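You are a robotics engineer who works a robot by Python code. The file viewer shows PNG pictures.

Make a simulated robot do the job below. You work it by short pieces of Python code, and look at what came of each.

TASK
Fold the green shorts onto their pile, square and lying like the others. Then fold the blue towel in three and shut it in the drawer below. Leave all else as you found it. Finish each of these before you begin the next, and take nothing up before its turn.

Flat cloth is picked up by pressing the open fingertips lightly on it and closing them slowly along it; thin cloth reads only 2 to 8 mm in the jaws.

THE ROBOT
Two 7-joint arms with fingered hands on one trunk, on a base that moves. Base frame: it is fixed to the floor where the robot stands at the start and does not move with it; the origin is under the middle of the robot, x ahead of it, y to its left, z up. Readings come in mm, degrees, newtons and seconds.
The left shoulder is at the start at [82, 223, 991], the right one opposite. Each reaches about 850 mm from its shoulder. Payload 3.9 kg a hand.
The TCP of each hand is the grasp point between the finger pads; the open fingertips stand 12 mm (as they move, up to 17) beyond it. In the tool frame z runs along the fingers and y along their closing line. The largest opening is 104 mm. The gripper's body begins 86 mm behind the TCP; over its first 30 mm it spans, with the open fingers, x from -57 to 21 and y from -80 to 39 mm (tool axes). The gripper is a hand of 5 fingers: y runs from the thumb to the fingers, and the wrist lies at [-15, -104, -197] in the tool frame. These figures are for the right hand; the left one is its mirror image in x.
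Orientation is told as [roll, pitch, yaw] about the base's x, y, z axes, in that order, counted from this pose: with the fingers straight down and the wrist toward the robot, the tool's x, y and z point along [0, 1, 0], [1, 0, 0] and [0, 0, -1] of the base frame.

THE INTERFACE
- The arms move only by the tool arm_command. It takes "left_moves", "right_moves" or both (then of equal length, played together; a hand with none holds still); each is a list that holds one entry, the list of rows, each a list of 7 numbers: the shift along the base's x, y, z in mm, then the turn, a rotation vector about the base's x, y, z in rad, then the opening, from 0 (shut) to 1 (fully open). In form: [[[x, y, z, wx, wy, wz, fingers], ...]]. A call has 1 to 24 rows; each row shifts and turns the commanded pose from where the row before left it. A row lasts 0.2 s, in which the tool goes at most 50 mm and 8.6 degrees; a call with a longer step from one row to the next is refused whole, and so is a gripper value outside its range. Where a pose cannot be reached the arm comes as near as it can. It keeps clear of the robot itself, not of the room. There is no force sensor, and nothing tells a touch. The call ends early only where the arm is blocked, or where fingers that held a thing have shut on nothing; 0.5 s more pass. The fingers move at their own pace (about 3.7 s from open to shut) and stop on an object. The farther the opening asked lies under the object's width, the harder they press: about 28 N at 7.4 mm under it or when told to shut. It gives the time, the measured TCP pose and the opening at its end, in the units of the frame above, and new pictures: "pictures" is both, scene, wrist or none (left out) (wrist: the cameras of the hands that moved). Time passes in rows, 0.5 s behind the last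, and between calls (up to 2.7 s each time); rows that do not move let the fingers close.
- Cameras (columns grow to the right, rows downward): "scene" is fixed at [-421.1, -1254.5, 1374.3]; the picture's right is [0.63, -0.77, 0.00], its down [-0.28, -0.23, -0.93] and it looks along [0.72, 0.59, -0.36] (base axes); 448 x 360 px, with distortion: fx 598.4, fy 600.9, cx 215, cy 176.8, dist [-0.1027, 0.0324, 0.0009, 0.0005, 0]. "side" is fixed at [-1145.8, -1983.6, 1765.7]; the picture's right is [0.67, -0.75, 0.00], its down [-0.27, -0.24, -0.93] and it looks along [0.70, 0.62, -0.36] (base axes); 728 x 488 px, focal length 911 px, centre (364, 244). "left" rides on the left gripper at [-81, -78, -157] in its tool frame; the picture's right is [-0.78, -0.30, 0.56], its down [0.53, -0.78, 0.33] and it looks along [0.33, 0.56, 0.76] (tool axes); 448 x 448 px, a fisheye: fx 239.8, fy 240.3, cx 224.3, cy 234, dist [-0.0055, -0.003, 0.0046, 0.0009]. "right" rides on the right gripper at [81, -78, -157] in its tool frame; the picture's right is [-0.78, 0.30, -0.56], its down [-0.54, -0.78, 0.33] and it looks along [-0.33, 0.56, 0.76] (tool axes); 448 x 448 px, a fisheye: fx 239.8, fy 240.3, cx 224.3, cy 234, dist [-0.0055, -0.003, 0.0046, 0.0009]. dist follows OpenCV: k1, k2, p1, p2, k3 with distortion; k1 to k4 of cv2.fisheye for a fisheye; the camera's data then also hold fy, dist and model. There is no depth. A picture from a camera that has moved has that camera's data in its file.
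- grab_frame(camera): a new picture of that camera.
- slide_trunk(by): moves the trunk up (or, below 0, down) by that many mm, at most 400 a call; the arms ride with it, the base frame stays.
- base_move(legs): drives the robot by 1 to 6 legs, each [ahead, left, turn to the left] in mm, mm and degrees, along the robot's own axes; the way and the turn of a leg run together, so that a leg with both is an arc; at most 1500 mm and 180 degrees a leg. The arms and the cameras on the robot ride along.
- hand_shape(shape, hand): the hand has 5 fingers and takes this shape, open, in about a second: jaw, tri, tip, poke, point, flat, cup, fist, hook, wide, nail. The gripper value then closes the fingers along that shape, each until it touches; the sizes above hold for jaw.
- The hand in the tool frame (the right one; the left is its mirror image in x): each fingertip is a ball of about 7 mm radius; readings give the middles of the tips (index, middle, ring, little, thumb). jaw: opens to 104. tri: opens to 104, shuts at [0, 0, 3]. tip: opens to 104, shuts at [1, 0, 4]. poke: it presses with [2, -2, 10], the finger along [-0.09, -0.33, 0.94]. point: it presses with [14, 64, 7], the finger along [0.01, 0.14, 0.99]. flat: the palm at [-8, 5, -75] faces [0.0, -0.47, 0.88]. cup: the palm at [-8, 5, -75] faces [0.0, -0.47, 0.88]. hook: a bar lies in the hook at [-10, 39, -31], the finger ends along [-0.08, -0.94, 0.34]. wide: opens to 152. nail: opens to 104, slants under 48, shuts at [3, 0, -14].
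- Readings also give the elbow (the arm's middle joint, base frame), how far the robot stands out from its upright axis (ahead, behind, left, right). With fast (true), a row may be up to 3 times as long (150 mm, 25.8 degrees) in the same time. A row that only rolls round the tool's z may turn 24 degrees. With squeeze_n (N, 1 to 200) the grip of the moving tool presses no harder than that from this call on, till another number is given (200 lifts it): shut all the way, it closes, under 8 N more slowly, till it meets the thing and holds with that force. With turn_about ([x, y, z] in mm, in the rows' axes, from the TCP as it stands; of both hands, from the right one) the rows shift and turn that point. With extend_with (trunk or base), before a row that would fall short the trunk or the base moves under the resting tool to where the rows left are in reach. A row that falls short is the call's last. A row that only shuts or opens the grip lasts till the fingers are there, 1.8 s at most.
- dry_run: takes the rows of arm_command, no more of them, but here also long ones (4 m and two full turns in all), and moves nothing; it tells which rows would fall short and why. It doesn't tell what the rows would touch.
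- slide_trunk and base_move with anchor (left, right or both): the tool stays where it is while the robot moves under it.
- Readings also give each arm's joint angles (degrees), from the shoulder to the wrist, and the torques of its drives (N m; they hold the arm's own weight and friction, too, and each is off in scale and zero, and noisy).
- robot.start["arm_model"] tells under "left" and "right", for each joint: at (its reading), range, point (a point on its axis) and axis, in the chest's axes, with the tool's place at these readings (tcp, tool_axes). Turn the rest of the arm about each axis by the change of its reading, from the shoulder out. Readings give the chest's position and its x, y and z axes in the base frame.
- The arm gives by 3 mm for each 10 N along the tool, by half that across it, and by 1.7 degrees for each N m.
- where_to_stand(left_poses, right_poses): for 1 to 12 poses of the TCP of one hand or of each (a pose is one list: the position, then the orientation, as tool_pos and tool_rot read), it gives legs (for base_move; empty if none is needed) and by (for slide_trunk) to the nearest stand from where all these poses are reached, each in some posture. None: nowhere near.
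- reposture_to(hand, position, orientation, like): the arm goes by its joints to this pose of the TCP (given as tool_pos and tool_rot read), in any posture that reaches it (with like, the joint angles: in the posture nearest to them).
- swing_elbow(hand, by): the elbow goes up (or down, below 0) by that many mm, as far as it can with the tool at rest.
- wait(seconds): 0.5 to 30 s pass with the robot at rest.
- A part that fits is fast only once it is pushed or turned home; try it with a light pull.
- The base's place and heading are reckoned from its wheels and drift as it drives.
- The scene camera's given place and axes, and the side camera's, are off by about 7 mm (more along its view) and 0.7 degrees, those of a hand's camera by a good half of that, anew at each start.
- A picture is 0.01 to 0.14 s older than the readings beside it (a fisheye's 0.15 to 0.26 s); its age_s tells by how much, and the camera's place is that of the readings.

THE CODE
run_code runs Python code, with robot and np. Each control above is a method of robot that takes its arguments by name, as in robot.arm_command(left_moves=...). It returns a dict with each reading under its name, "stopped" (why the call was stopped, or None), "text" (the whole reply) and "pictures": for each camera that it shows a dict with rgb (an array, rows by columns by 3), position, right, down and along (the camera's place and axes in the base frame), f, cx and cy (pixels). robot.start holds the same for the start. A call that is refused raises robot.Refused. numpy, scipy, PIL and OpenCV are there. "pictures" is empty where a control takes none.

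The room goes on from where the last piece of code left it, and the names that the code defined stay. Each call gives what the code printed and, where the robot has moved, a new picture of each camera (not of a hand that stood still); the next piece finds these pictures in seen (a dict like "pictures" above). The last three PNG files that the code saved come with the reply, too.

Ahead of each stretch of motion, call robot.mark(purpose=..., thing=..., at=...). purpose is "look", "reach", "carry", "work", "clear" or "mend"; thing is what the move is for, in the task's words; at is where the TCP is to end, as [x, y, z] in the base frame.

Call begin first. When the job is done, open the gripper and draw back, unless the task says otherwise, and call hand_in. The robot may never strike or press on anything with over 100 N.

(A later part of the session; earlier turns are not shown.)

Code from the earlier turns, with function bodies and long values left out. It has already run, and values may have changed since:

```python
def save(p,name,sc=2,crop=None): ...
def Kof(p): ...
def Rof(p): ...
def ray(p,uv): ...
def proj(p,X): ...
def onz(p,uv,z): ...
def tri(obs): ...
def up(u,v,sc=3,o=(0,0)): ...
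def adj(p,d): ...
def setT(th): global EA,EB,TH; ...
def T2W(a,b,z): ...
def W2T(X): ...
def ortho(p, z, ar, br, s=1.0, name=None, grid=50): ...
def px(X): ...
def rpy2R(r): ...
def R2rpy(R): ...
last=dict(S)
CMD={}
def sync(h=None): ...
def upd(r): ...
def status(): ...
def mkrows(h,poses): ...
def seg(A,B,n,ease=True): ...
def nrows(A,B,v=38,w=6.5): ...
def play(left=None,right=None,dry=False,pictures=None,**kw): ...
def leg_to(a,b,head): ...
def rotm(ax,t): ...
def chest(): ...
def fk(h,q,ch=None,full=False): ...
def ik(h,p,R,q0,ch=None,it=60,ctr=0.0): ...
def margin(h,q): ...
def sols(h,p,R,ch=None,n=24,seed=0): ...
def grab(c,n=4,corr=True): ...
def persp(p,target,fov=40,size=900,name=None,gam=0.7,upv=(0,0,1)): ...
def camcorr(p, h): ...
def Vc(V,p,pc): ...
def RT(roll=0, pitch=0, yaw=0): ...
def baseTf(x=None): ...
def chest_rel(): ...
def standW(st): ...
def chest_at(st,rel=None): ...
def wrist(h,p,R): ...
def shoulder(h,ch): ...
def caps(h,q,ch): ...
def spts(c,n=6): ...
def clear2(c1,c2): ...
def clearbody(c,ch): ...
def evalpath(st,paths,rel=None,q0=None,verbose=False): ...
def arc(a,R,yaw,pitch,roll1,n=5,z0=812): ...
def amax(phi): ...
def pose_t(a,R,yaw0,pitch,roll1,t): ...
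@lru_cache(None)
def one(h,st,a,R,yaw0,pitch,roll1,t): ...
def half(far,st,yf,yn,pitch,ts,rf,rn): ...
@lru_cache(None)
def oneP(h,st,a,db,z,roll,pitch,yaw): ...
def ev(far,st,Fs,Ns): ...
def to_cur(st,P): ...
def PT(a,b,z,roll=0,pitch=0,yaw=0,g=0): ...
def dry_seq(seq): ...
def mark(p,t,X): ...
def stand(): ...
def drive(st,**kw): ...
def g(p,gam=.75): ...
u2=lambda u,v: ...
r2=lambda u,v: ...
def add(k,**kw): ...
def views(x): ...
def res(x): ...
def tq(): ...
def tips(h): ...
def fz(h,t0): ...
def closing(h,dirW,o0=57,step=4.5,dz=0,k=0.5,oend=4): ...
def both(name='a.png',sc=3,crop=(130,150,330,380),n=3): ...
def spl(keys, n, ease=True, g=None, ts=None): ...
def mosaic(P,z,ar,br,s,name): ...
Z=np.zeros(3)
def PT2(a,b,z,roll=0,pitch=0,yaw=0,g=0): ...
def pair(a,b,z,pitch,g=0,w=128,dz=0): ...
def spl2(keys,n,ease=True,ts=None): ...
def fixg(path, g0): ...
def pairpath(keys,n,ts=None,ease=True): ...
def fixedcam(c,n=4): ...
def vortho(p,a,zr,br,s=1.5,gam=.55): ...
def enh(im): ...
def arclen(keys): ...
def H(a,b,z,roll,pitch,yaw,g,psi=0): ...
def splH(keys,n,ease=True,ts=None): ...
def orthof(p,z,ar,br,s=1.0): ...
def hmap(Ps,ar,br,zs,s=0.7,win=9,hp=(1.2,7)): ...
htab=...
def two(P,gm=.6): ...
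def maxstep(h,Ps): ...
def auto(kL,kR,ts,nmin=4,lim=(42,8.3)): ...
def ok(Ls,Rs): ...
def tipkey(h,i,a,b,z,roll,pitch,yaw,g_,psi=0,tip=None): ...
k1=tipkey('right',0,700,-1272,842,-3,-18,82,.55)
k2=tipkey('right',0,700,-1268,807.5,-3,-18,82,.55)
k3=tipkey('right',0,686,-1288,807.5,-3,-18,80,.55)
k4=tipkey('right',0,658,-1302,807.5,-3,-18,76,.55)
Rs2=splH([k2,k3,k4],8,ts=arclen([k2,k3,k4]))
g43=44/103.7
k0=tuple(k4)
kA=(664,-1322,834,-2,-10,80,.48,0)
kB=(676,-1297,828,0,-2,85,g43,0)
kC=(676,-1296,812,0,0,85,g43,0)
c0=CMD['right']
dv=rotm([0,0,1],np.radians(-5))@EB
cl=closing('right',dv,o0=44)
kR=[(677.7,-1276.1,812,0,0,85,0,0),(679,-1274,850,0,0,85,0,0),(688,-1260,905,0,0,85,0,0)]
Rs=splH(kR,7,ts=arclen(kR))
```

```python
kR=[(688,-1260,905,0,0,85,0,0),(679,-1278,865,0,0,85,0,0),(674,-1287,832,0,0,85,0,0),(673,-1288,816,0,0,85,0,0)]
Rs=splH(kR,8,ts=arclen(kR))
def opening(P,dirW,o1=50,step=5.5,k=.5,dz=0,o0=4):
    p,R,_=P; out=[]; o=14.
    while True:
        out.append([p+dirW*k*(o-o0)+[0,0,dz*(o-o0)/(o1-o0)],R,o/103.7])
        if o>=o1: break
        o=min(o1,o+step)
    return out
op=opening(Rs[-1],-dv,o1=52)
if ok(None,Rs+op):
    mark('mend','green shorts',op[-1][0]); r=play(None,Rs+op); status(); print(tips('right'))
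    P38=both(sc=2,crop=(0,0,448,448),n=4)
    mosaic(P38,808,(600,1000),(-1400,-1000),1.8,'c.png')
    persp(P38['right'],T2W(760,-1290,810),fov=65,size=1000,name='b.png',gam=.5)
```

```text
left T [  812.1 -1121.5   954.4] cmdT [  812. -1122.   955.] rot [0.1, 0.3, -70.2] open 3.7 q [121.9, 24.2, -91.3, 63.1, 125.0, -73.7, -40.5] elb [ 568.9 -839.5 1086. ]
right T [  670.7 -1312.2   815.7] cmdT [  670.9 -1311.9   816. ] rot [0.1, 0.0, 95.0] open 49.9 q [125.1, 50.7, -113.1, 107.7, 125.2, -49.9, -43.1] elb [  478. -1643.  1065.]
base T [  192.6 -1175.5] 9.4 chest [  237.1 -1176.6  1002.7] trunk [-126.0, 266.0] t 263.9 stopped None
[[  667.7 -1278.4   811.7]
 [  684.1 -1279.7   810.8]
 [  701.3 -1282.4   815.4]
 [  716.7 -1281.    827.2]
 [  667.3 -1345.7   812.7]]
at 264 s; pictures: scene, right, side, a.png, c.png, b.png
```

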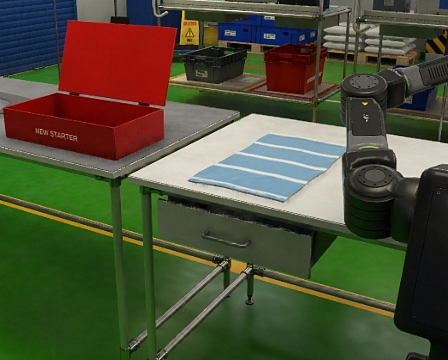

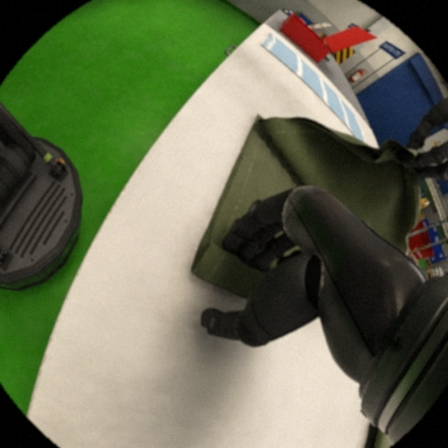

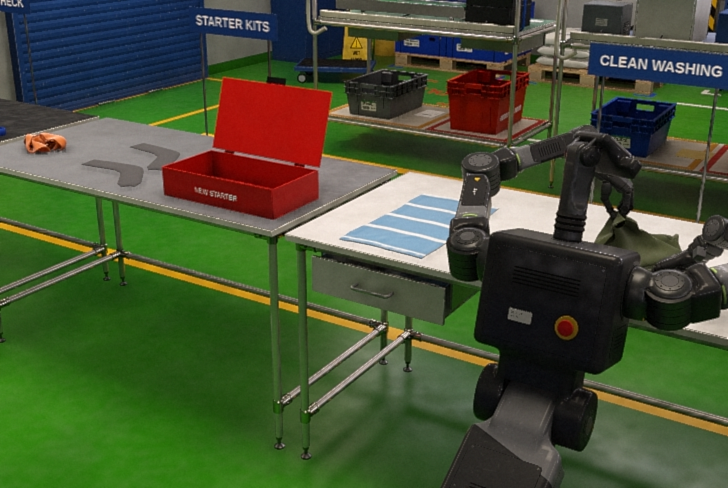

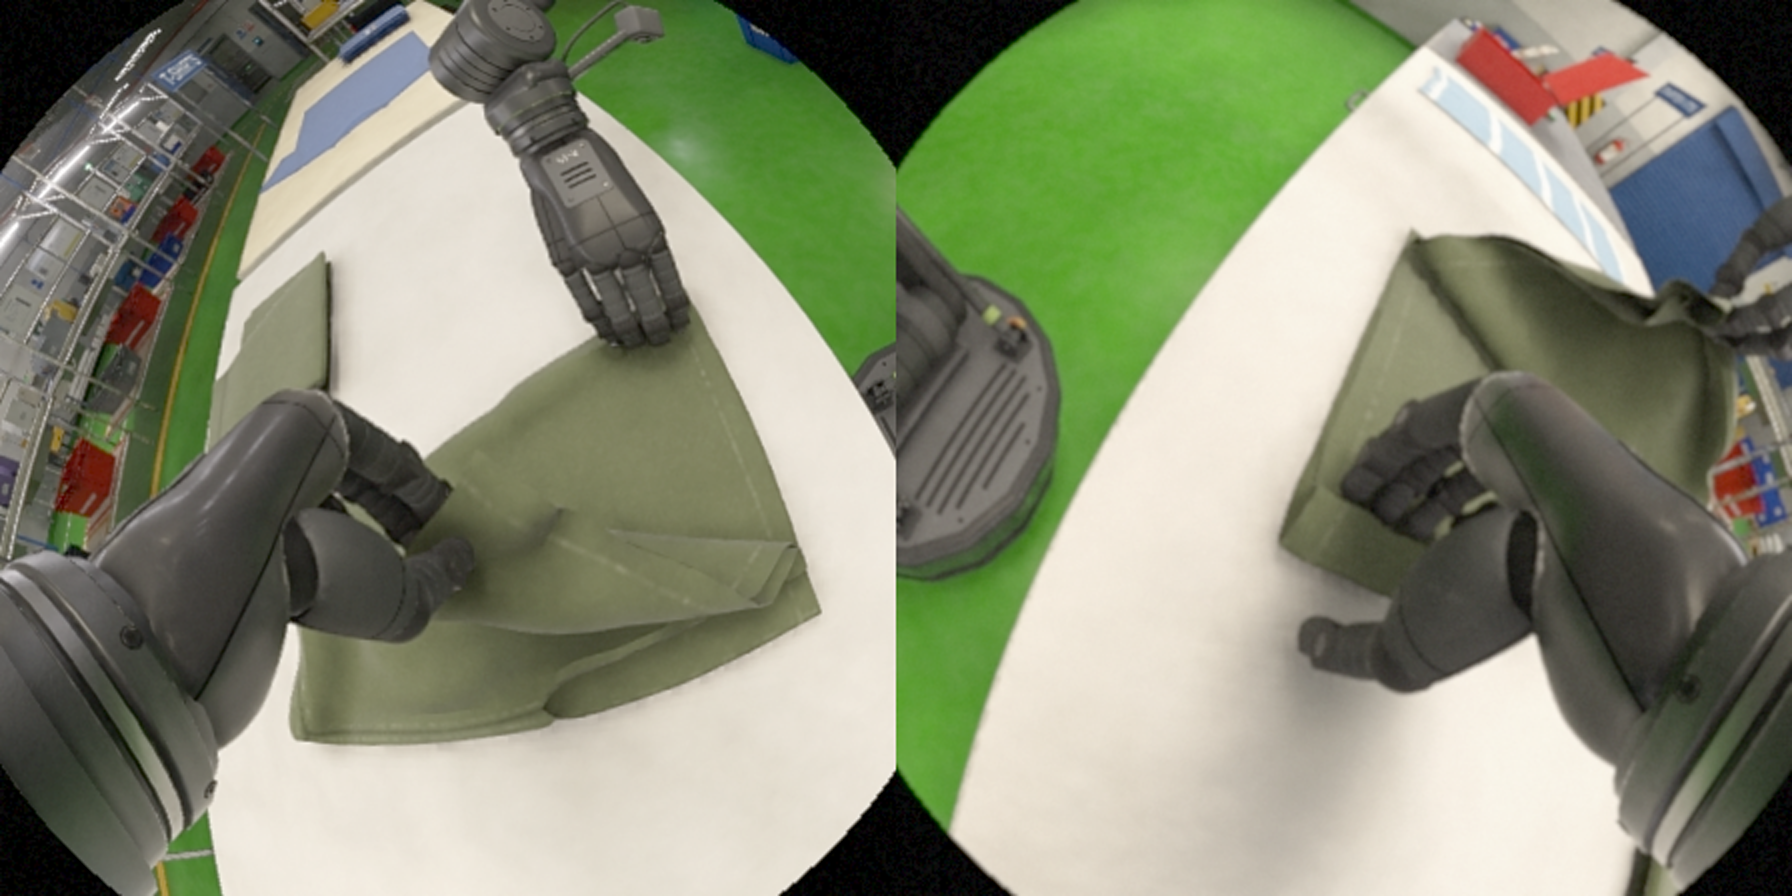

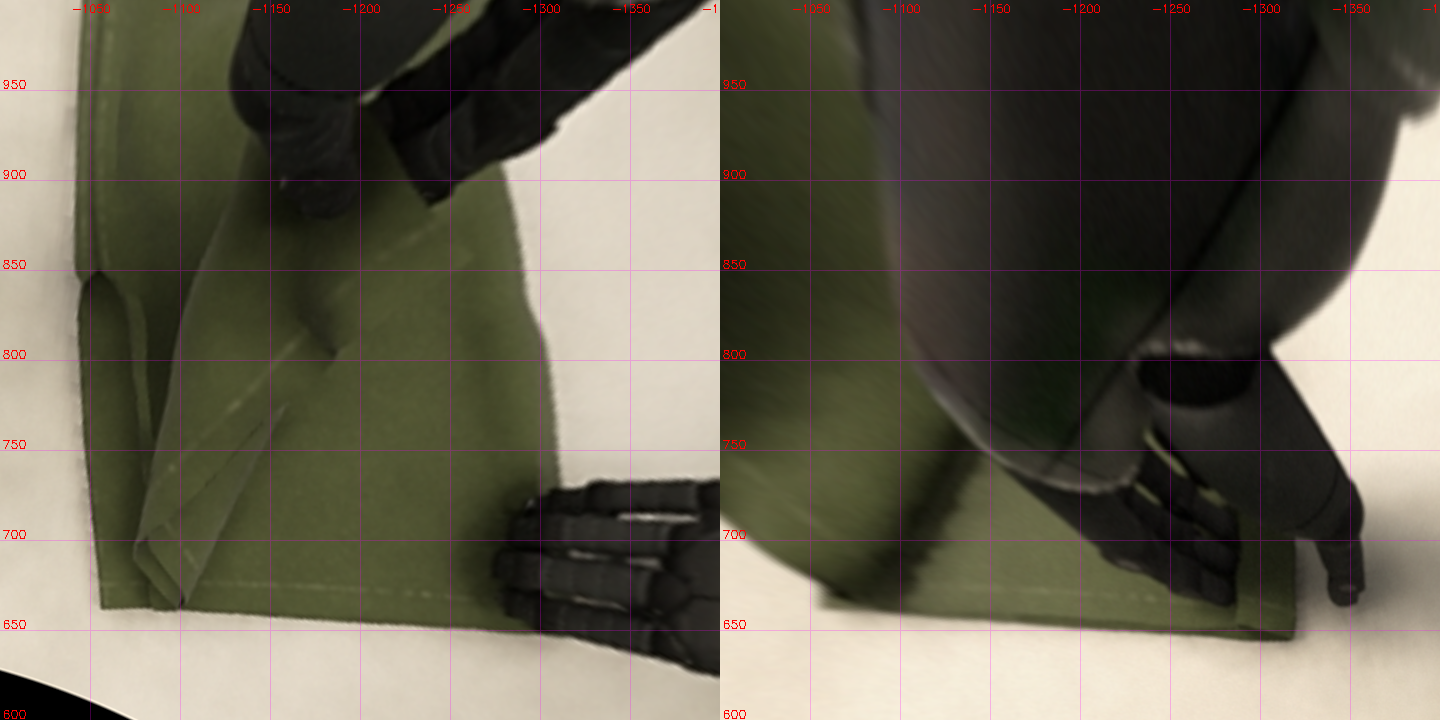

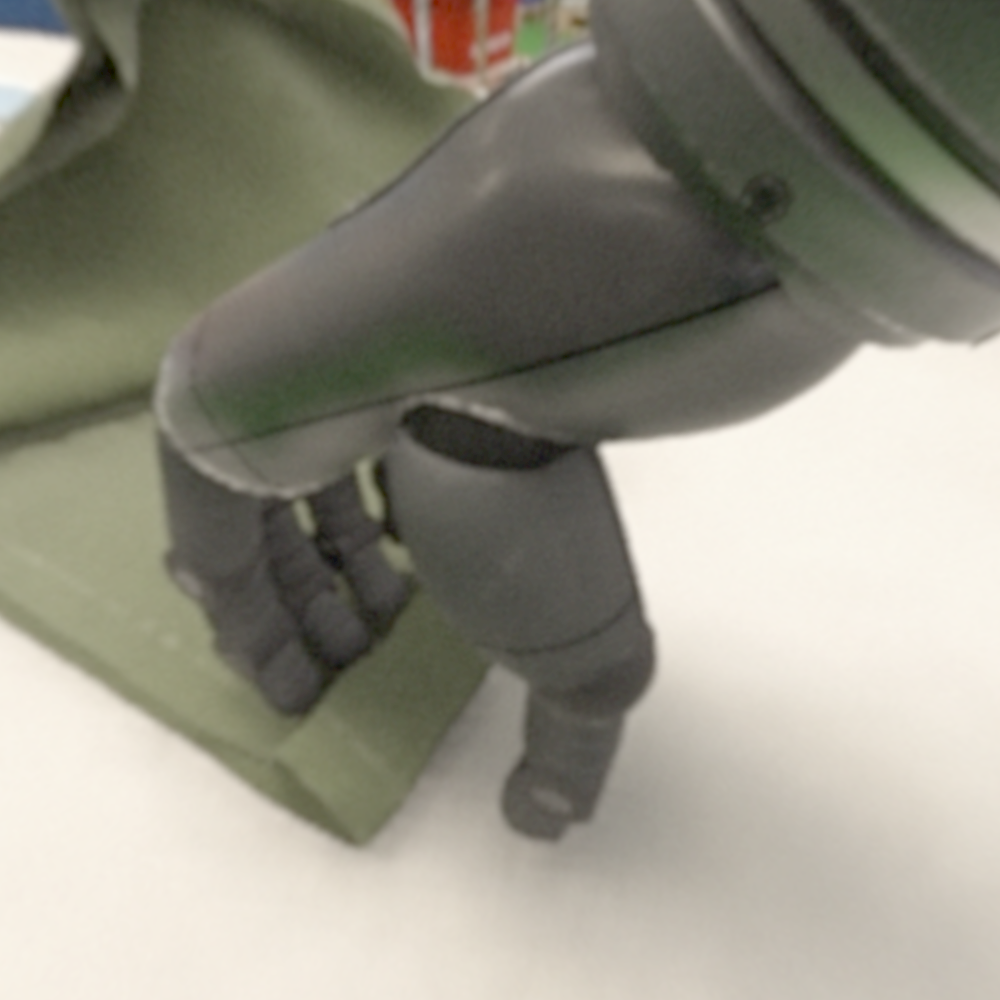

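```python
g52=52/103.7
kR=[(670.9,-1311.9,816,0,0,85,g52,0),(672,-1322,852,0,0,84,.55,0),(720,-1420,890,2,0,65,.75,0),(790,-1470,890,5,0,40,1,0),(800,-1475,890,6,0,36,1,0)]
kL=[(812,-1122,955,0,0,-80,0,0),(806,-1131,957,0,0,-81,0,0),(765,-1195,945,0,0,-85,0,0),(706,-1282,870,0,0,-90,0,0),(690,-1304,824,0,0,-90,0,0)]
Ls,Rs=auto(kL,kR,[0,.16,.48,.82,1],nmin=16); print(len(Ls))
if ok(Ls,Rs):
    mark('mend','green shorts',Ls[-1][0]); r=play(Ls,Rs); status()
    P39=both(sc=2,crop=(0,0,448,448),n=4)
    mosaic(P39,808,(600,1200),(-1400,-1000),1.5,'c.png')
```

```text
16
left T [  689.9 -1303.5   823.3] cmdT [  690. -1304.   824.] rot [0.0, 0.1, -80.0] open 3.7 q [115.2, 10.6, -99.3, 84.7, 114.6, -48.8, -22.6] elb [ 596.1 -915.4 1052. ]
right T [  800.1 -1475.2   889.5] cmdT [  800. -1475.   890.] rot [4.8, -3.6, 45.7] open 98.9 q [134.5, 58.0, -118.3, 86.1, 120.5, -50.6, -16.3] elb [  435.6 -1670.   1080.1]
base T [  192.6 -1175.5] 9.4 chest [  237.1 -1177.8  1002.6] trunk [-126.0, 266.0] t 268.1 stopped None
at 268 s; pictures: scene, right, left, side, a.png, c.png
```

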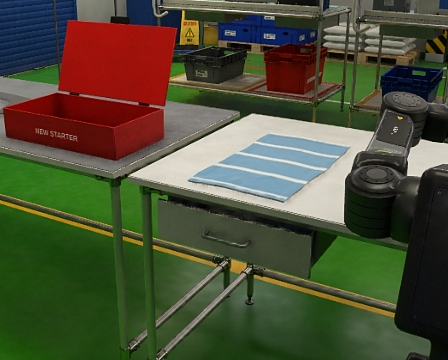

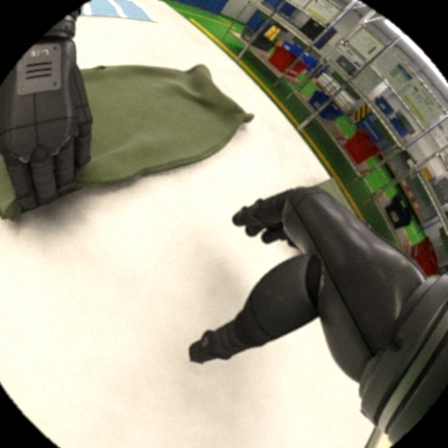

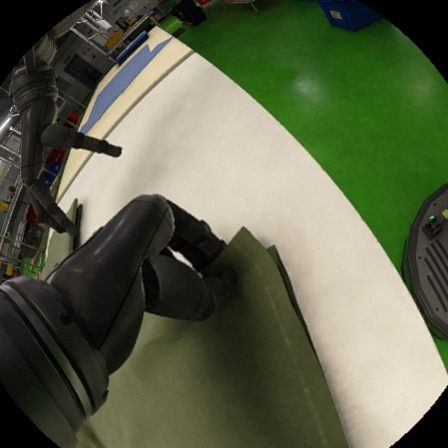

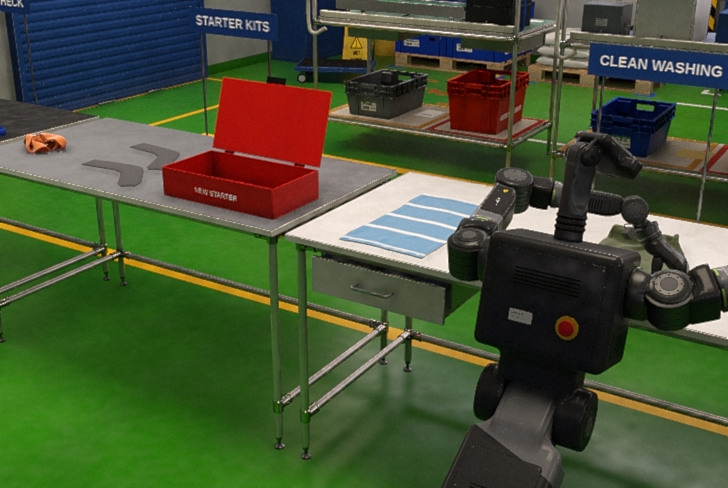

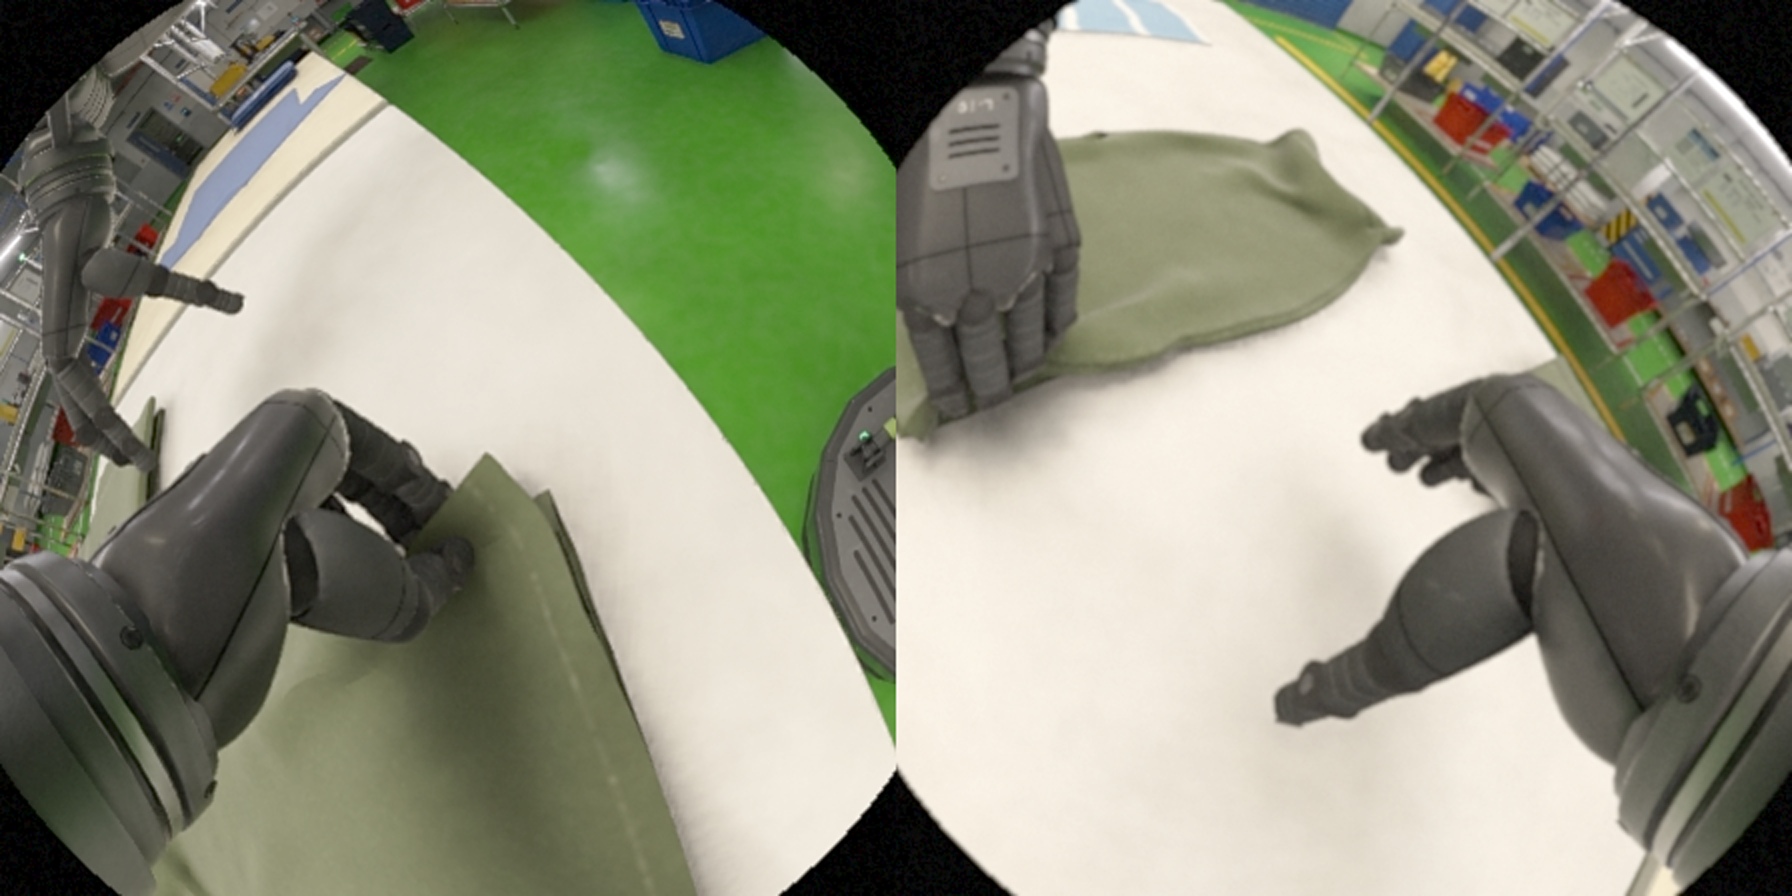

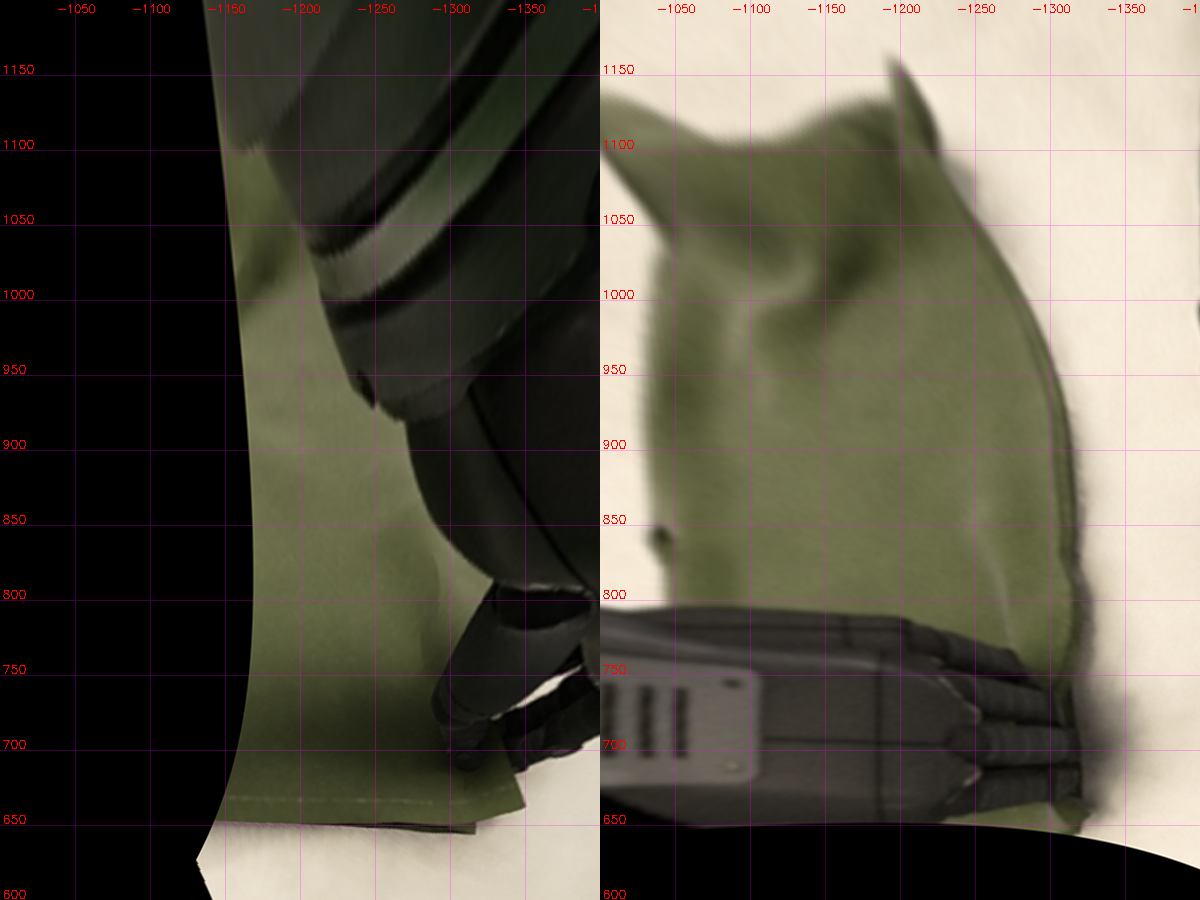

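```python
P=H(690,-1304,821,0,0,-90,0,0)
op=opening(P,-EB,o1=64,step=5.5,dz=3)
q=W2T(op[-1][0]); g64=64/103.7
kL=[(q[0],q[1],q[2],0,0,-90,g64,0),(q[0]+4,q[1]-2,872,0,0,-87,.72,0),(770,-1210,925,-3,0,-50,.95,0),(850,-1100,925,-7,-1.5,-10,1,-2),(858,-1088,905,-8,-1.5,-4,1,-2)]
kR=[(800,-1475,890,6,0,36,1,0),(800,-1475,891,6,0,36,1,0),(815,-1420,910,7,-1,26,1,0),(846,-1285,915,8,-1.5,7,1,-2),(850,-1268,903,8,-1.5,4,1,-2)]
mark('clear','green shorts',op[-1][0]); r=play(op,None)
Ls,Rs=auto(kL,kR,[0,.16,.5,.87,1],nmin=16); print(len(Ls))
if ok(Ls,Rs):
    mark('reach','green shorts',Ls[-1][0]); r=play(Ls,Rs); status()
    P40=both(sc=2,crop=(0,0,448,448),n=4)
    mosaic(P40,808,(600,1200),(-1400,-1000),1.5,'c.png')
    htab([P40['left'],P40['right']],(700,1180),(-1340,-1020),list(range(1000,740,-20)),list(range(-1050,-1330,-20)),zs=np.arange(796,880,2.))
```

```text
21
left T [  858.1 -1088.6   904.6] cmdT [  858. -1088.   905.] rot [-7.8, -2.1, 4.1] open 100.7 q [138.6, 25.4, -124.6, 85.2, 94.8, -44.9, 57.9] elb [ 532.9 -830.2 1154. ]
right T [  850.  -1267.8   902.9] cmdT [  850. -1268.   903.] rot [7.7, -2.2, 12.0] open 98.9 q [138.7, 24.7, -123.7, 87.2, 90.8, -47.1, 64.9] elb [  527.4 -1523.7  1156. ]
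base T [  192.6 -1175.5] 9.4 chest [  237.5 -1176.   1002.3] trunk [-126.0, 266.0] t 276.3 stopped None
       50  70  90 110 130 150 170 190 210 230 250 270 290 310
 1000   .   .  -6   0  46  18  20  22  24  14  24  30   .   .
  980   .   .  -4  10  24  14  10  10  32  18   6  -6  -6  -6
  960  16  -2   6  18  28  16  14  14  14  18   8   2   8   8
  940  16  10  14  22  26  20  22  16  12  16  12  12  14  14
  920  16  16  14  20  24  26  14  12  12  10  10  12  16  14
  900  20  22  10  16  32  38  18  16  14  10  18  22  16  16
  880  22  28  16  14  10  10  12  18  14  12  10  26  20  16
  860   .  36  22  10  12  12  12  12  10  14  16  18  22  20
  840   4  16  22  14  12  16  16  14  14  16  18  22   .   .
  820   2  16  22  18  14  16  12  14  16  16  16   .   .   .
  800   .   .  22  22  22  16   8  10  10  10  14   .   .   .
  780   .   .  20  16  18  14  10  10   6   6  10  10   .   .
  760   .  30  76   .   .  14  10   2   2   6   8  14  14  14
at 276 s; pictures: scene, right, left, side, a.png, c.png
```

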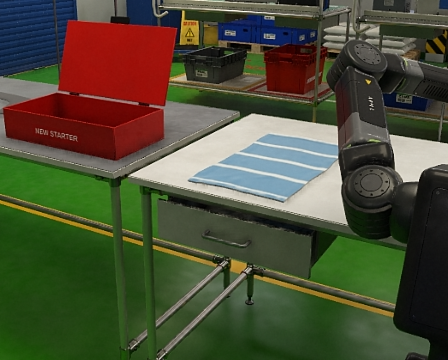

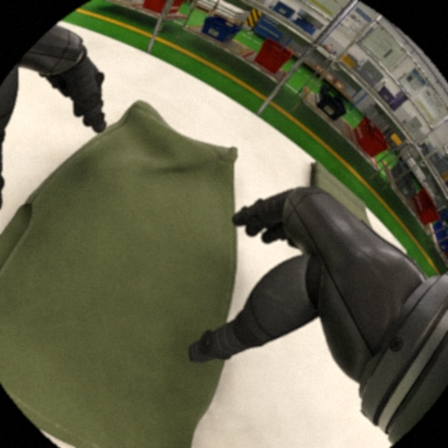

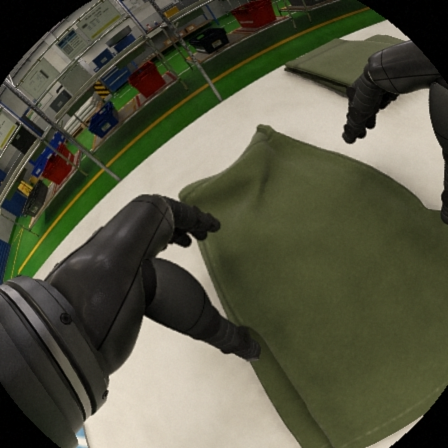

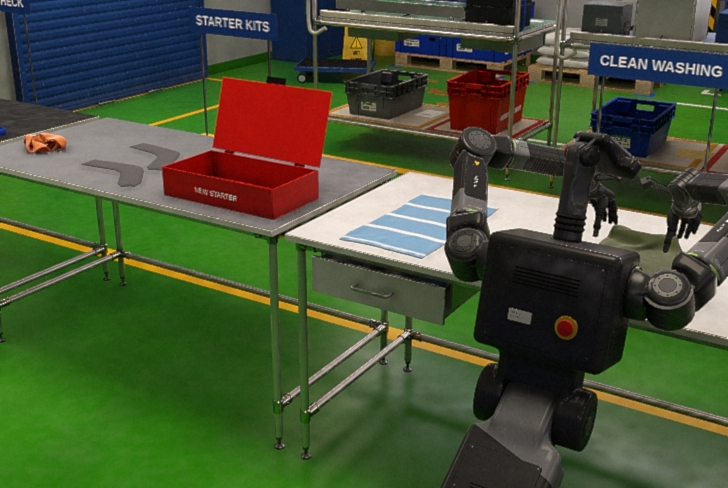

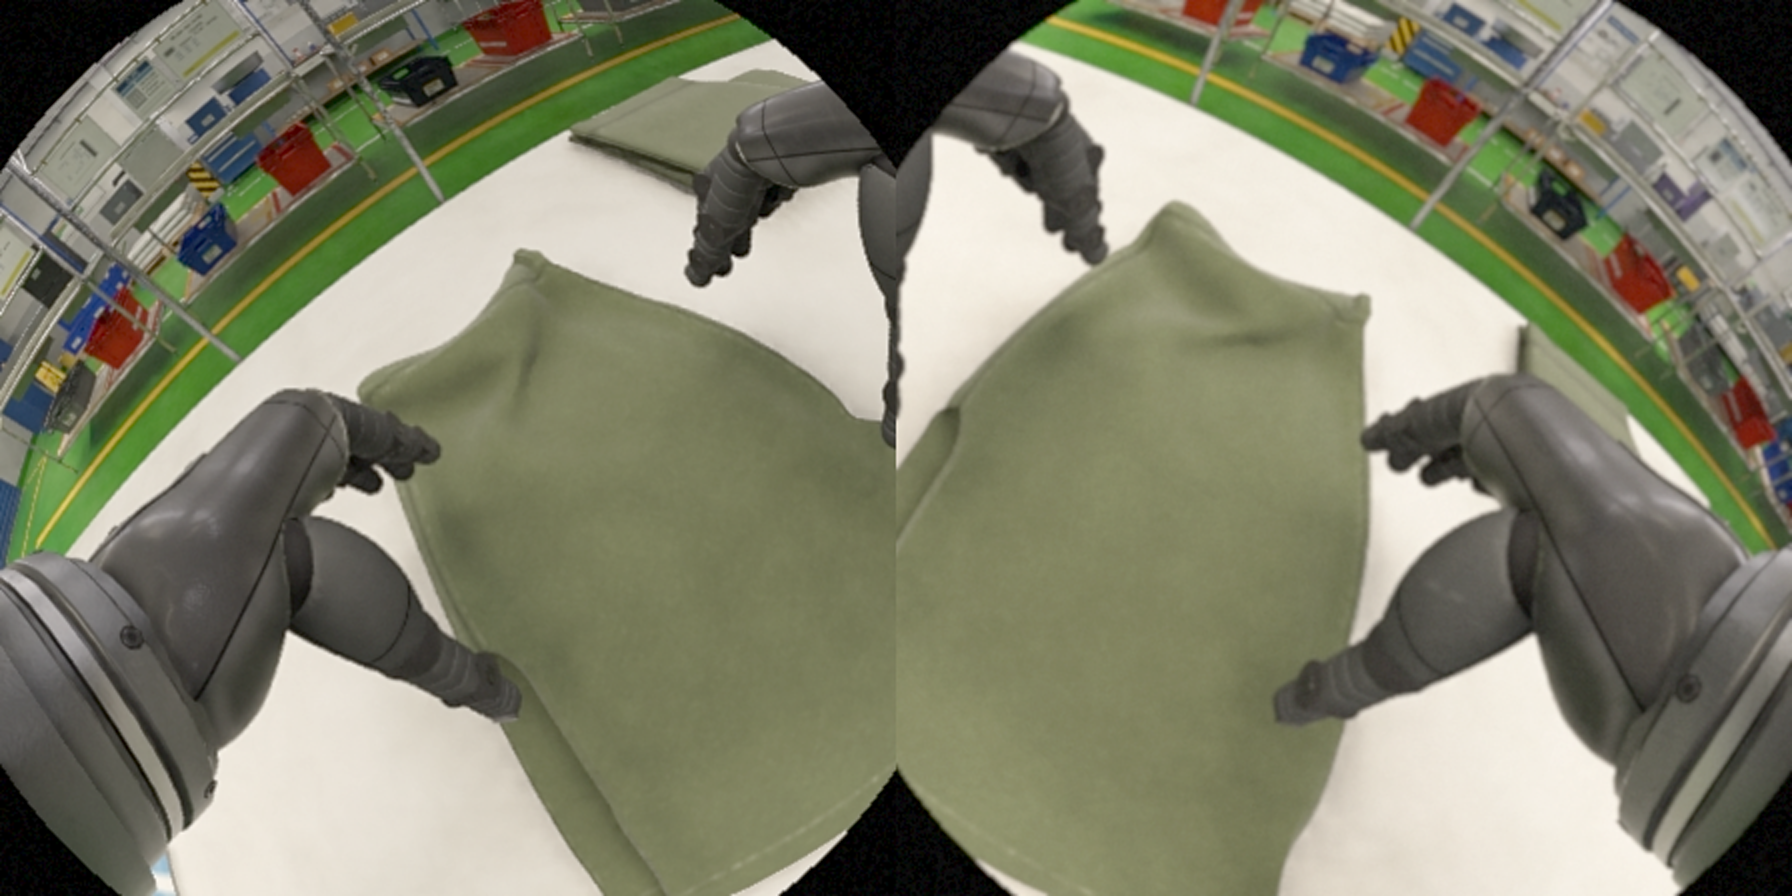

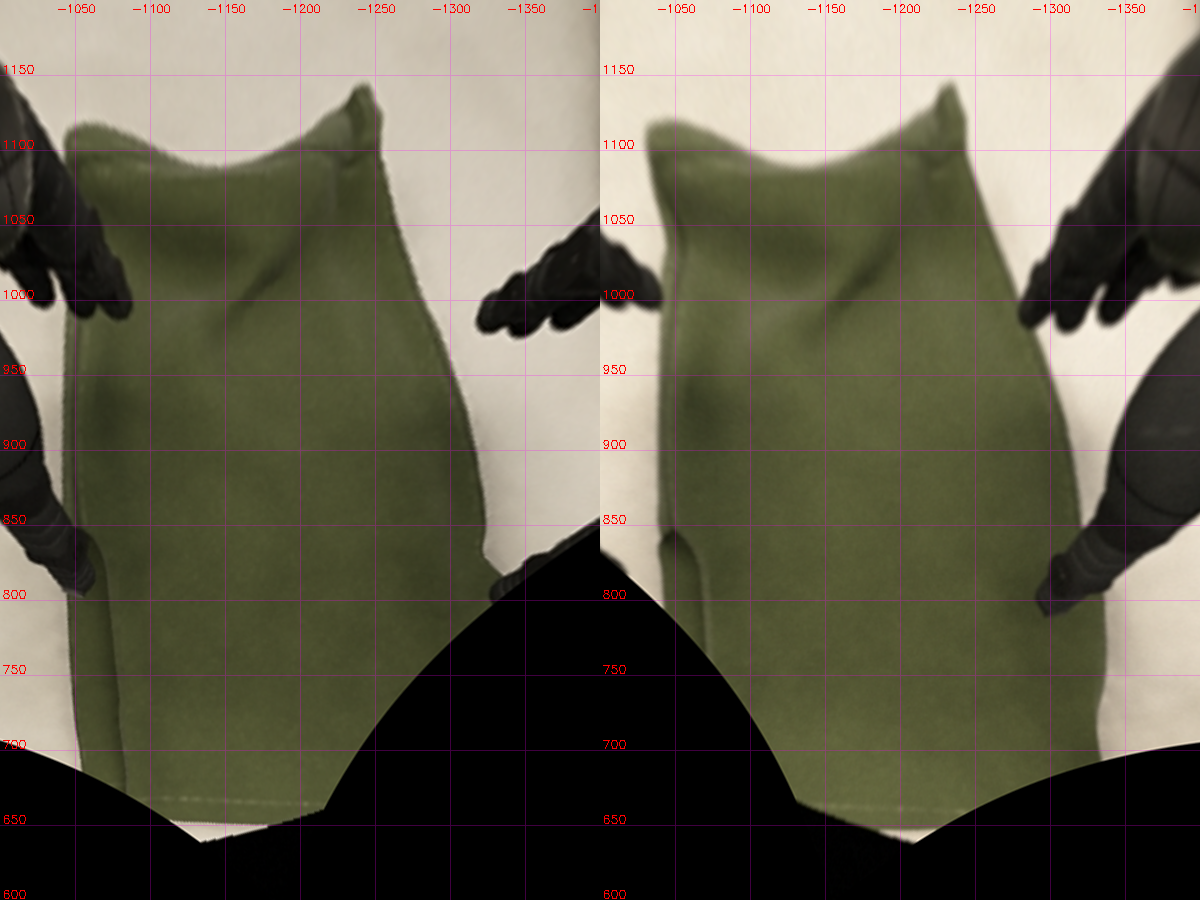

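```python
GL=H(860,-1095,811,-8,-1.5,-4,1,-2); GR=H(854,-1263,810.5,8,-1.5,4,1,-2)
Ls=seg(CMD['left'],GL,6); Rs=seg(CMD['right'],GR,6)
c0=dict(CMD); CMD['left']=GL; CMD['right']=GR
cL=closing('left',Z,o0=103); cR=closing('right',Z,o0=103); CMD.update(c0)
if ok(Ls+cL,Rs+cR):
    mark('reach','green shorts',GL[0]); r=play(Ls+[GL],Rs+[GR]); status(); print(tips('left'),tips('right'))
    r=play(cL,cR); status()
    P41=both(sc=2,crop=(0,0,448,448),n=4)
    mosaic(P41,808,(600,1200),(-1400,-1000),1.5,'c.png')
```

```text
left T [  859.5 -1095.6   814.4] cmdT [  860. -1095.   811.] rot [-7.9, -2.1, 4.1] open 100.7 q [126.8, 26.1, -122.3, 87.1, 78.0, -41.9, 68.7] elb [ 558.8 -827.6 1099. ]
right T [  853.8 -1262.8   814.7] cmdT [  854.  -1263.    810.5] rot [7.7, -2.1, 12.0] open 98.7 q [129.2, 23.7, -125.6, 88.3, 77.3, -41.9, 75.2] elb [  552.6 -1519.   1112. ]
base T [  192.6 -1175.5] 9.4 chest [  235.9 -1176.   1002.8] trunk [-126.0, 266.0] t 278.2 stopped None
[[  915.4 -1107.5   814.8]
 [  920.  -1091.6   810.9]
 [  921.  -1073.8   812.8]
 [  920.3 -1056.4   829.5]
 [  800.2 -1090.3   810.8]] [[  911.1 -1254.2   815.4]
 [  913.5 -1271.4   811.2]
 [  914.4 -1288.3   813.5]
 [  911.7 -1306.1   829.7]
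 [  794.3 -1265.8   811.2]]
left T [  860.8 -1096.4   815.7] cmdT [  860. -1095.   811.] rot [-7.8, -2.7, 3.8] open 11.3 q [126.9, 26.0, -122.3, 87.2, 77.3, -41.6, 69.1] elb [ 558.8 -827.6 1099. ]
right T [  855.1 -1261.6   816.1] cmdT [  854.  -1263.    810.5] rot [8.0, -2.7, 12.1] open 12.2 q [129.3, 23.8, -125.5, 88.5, 76.4, -41.5, 76.0] elb [  551.5 -1519.8  1112. ]
base T [  192.6 -1175.5] 9.4 chest [  236.2 -1175.9  1002.6] trunk [-126.0, 266.0] t 293.1 stopped None
at 293 s; pictures: scene, right, left, side, a.png, c.png
```

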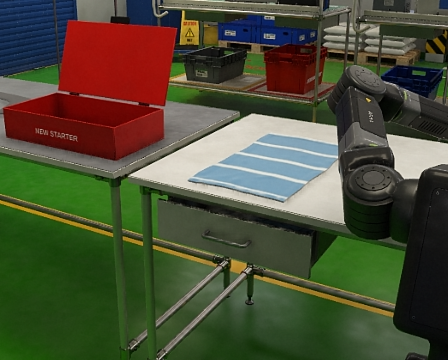

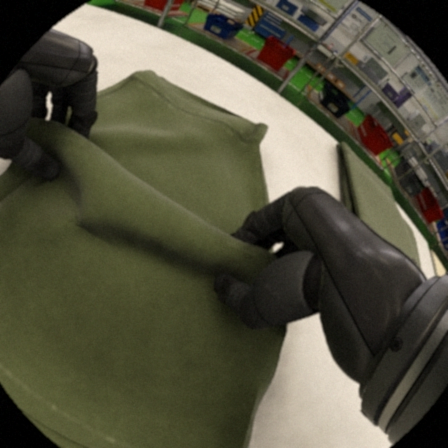

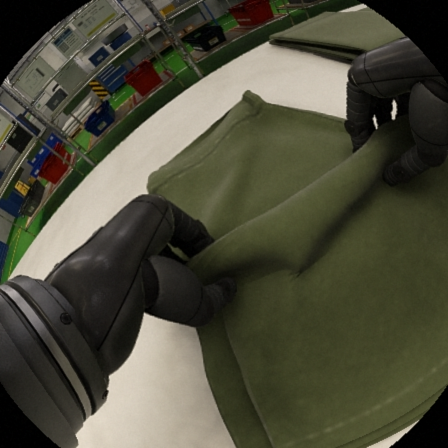

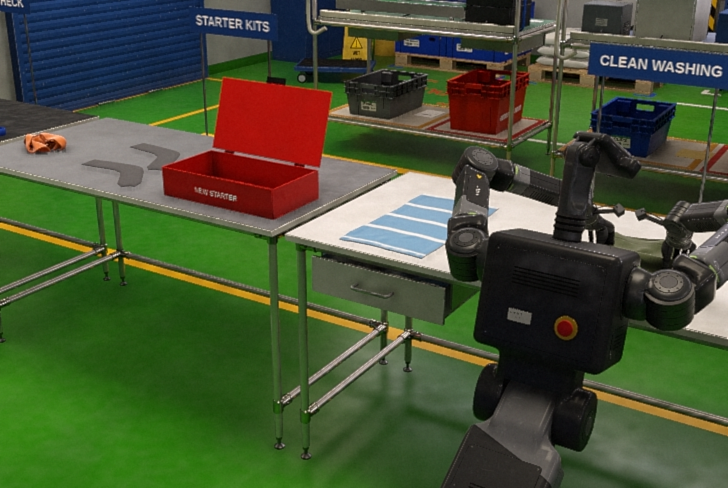

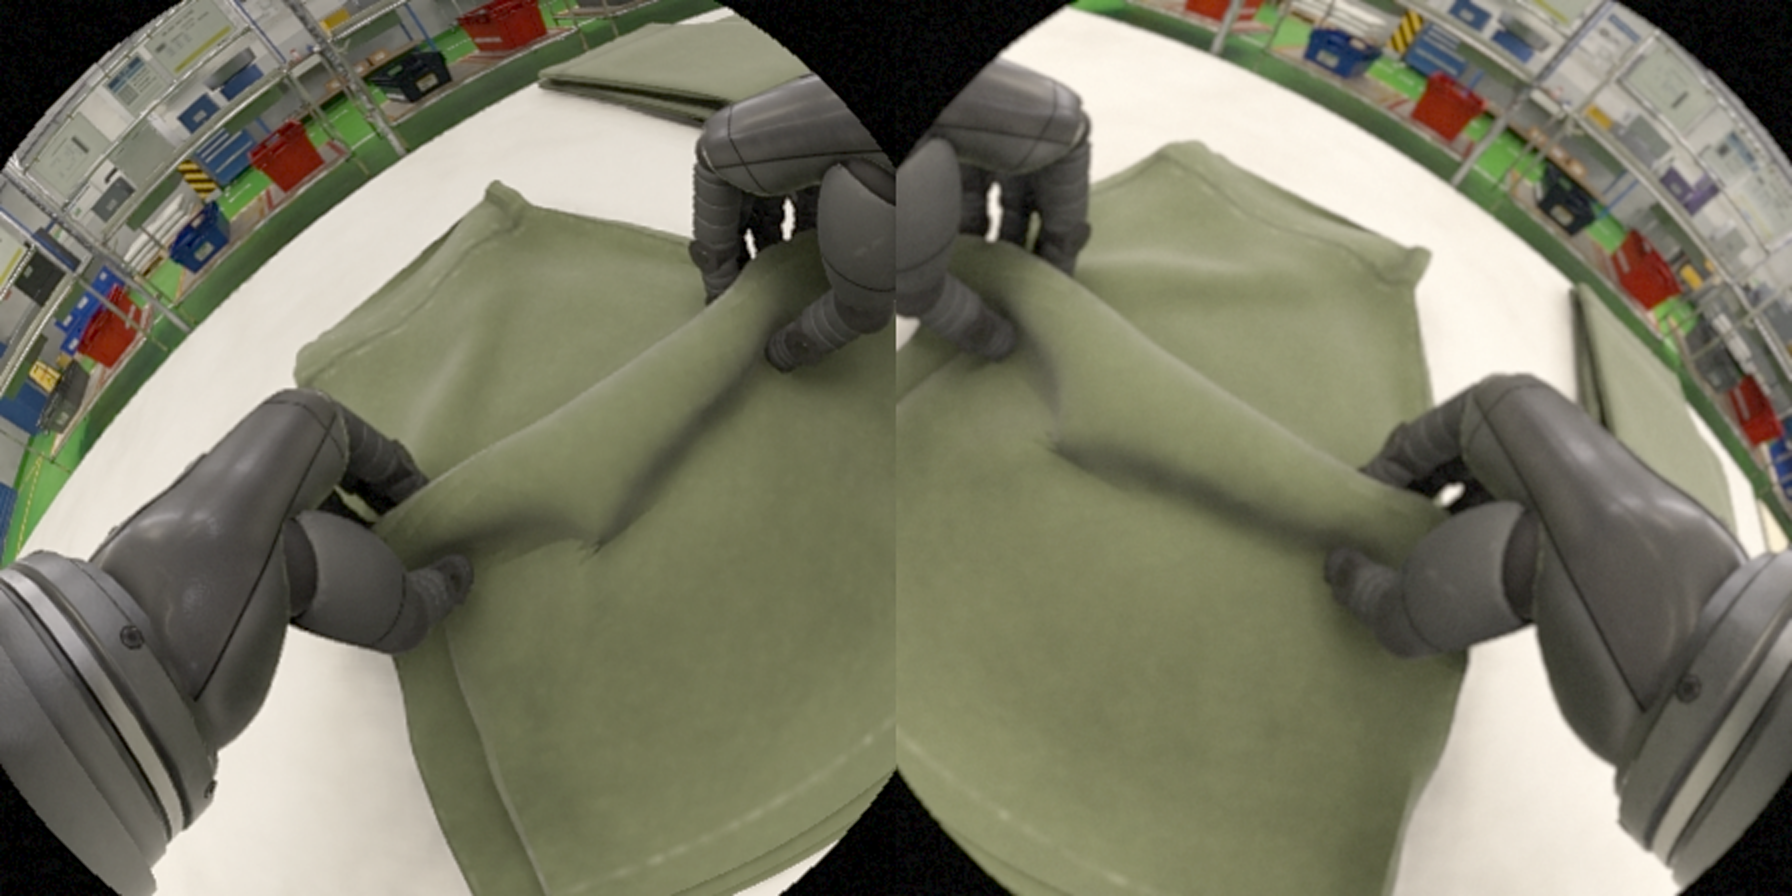

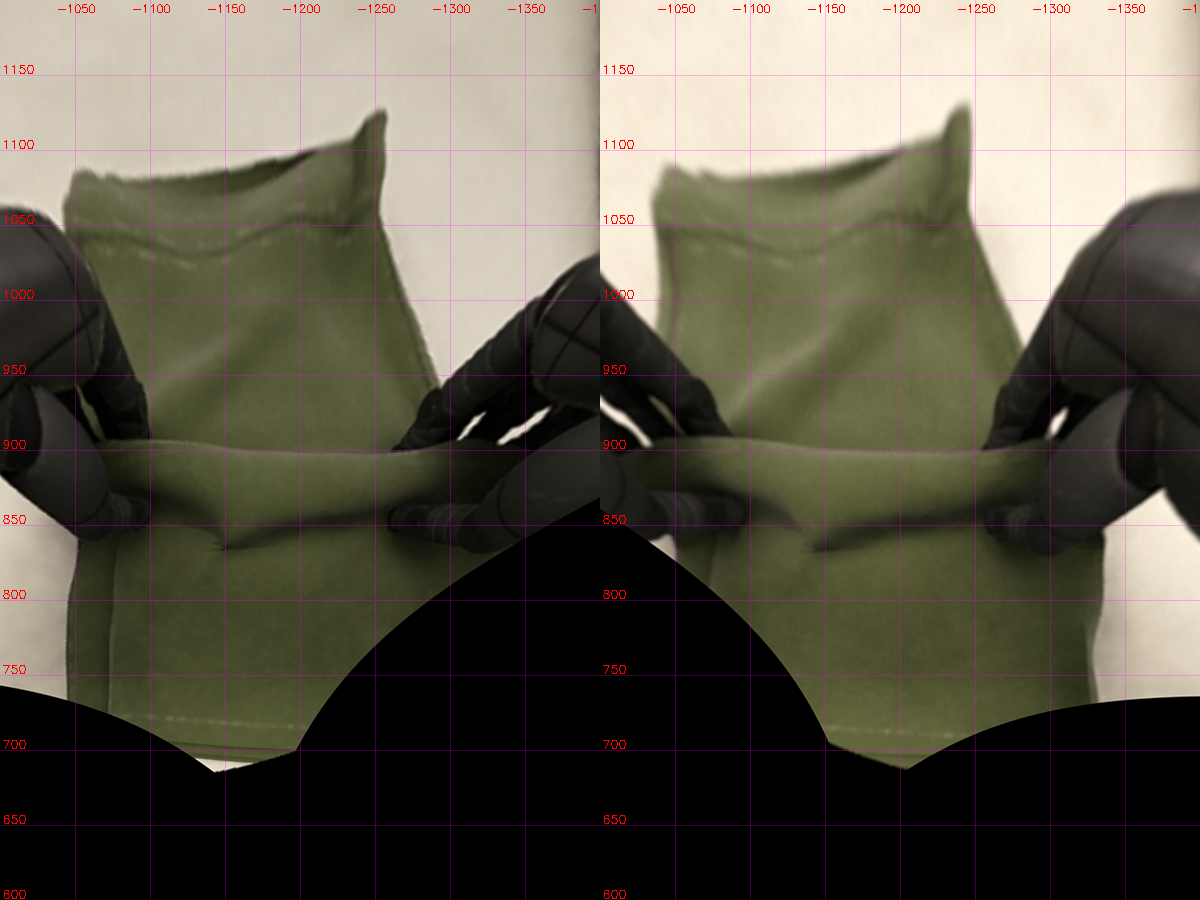

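```python
def pairK(a,b,z,pitch,g_,w=168,psi=0,dz=0,roll=8,yaw=4):
    s,c=np.sin(np.radians(psi)),np.cos(np.radians(psi))
    return (a-s*w/2,b+c*w/2,z+dz/2,-roll,pitch,-yaw,g_,psi),(a+s*w/2,b-c*w/2,z-dz/2,roll,pitch,yaw,g_,psi)
def pairP(keys,n=None,ts=None,nmin=4,lim=(42,8.3)):
    K=[pairK(*k) for k in keys]; kL=[k[0] for k in K]; kR=[k[1] for k in K]
    if ts is None: ts=arclen(keys)
    if n: return splH(kL,n,ts=ts),splH(kR,n,ts=ts)
    return auto(kL,kR,ts,nmin,lim)
Ls,Rs=pairP([(857,-1179,811,-1.5,0,168,-2),(857,-1179,860,-3,0,168,-2),(858,-1179,915,-9,0,169,-2)],8)
if ok(Ls,Rs):
    mark('work','green shorts',Ls[-1][0]); r=play(Ls,Rs); status()
    P42=both(sc=2,crop=(0,0,448,448),n=4)
    persp(fixedcam('side'),T2W(900,-1220,860),fov=14,size=800,name='b.png')
```

```text
left T [  860.5 -1094.8   914.6] cmdT [  860.9 -1094.6   915. ] rot [-7.4, -9.5, 3.9] open 5.3 q [136.3, 28.8, -119.0, 91.1, 78.3, -45.9, 68.5] elb [ 531.8 -813.7 1141. ]
right T [  855.  -1263.4   915.8] cmdT [  855.1 -1263.4   915. ] rot [7.2, -9.6, 12.2] open 6.4 q [139.2, 26.2, -122.5, 92.1, 78.0, -46.1, 74.6] elb [  523.1 -1531.1  1156. ]
base T [  192.6 -1175.5] 9.4 chest [  237.8 -1176.   1002.1] trunk [-126.0, 266.0] t 295.3 stopped None
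at 295 s; pictures: scene, right, left, side, a.png, b.png
```

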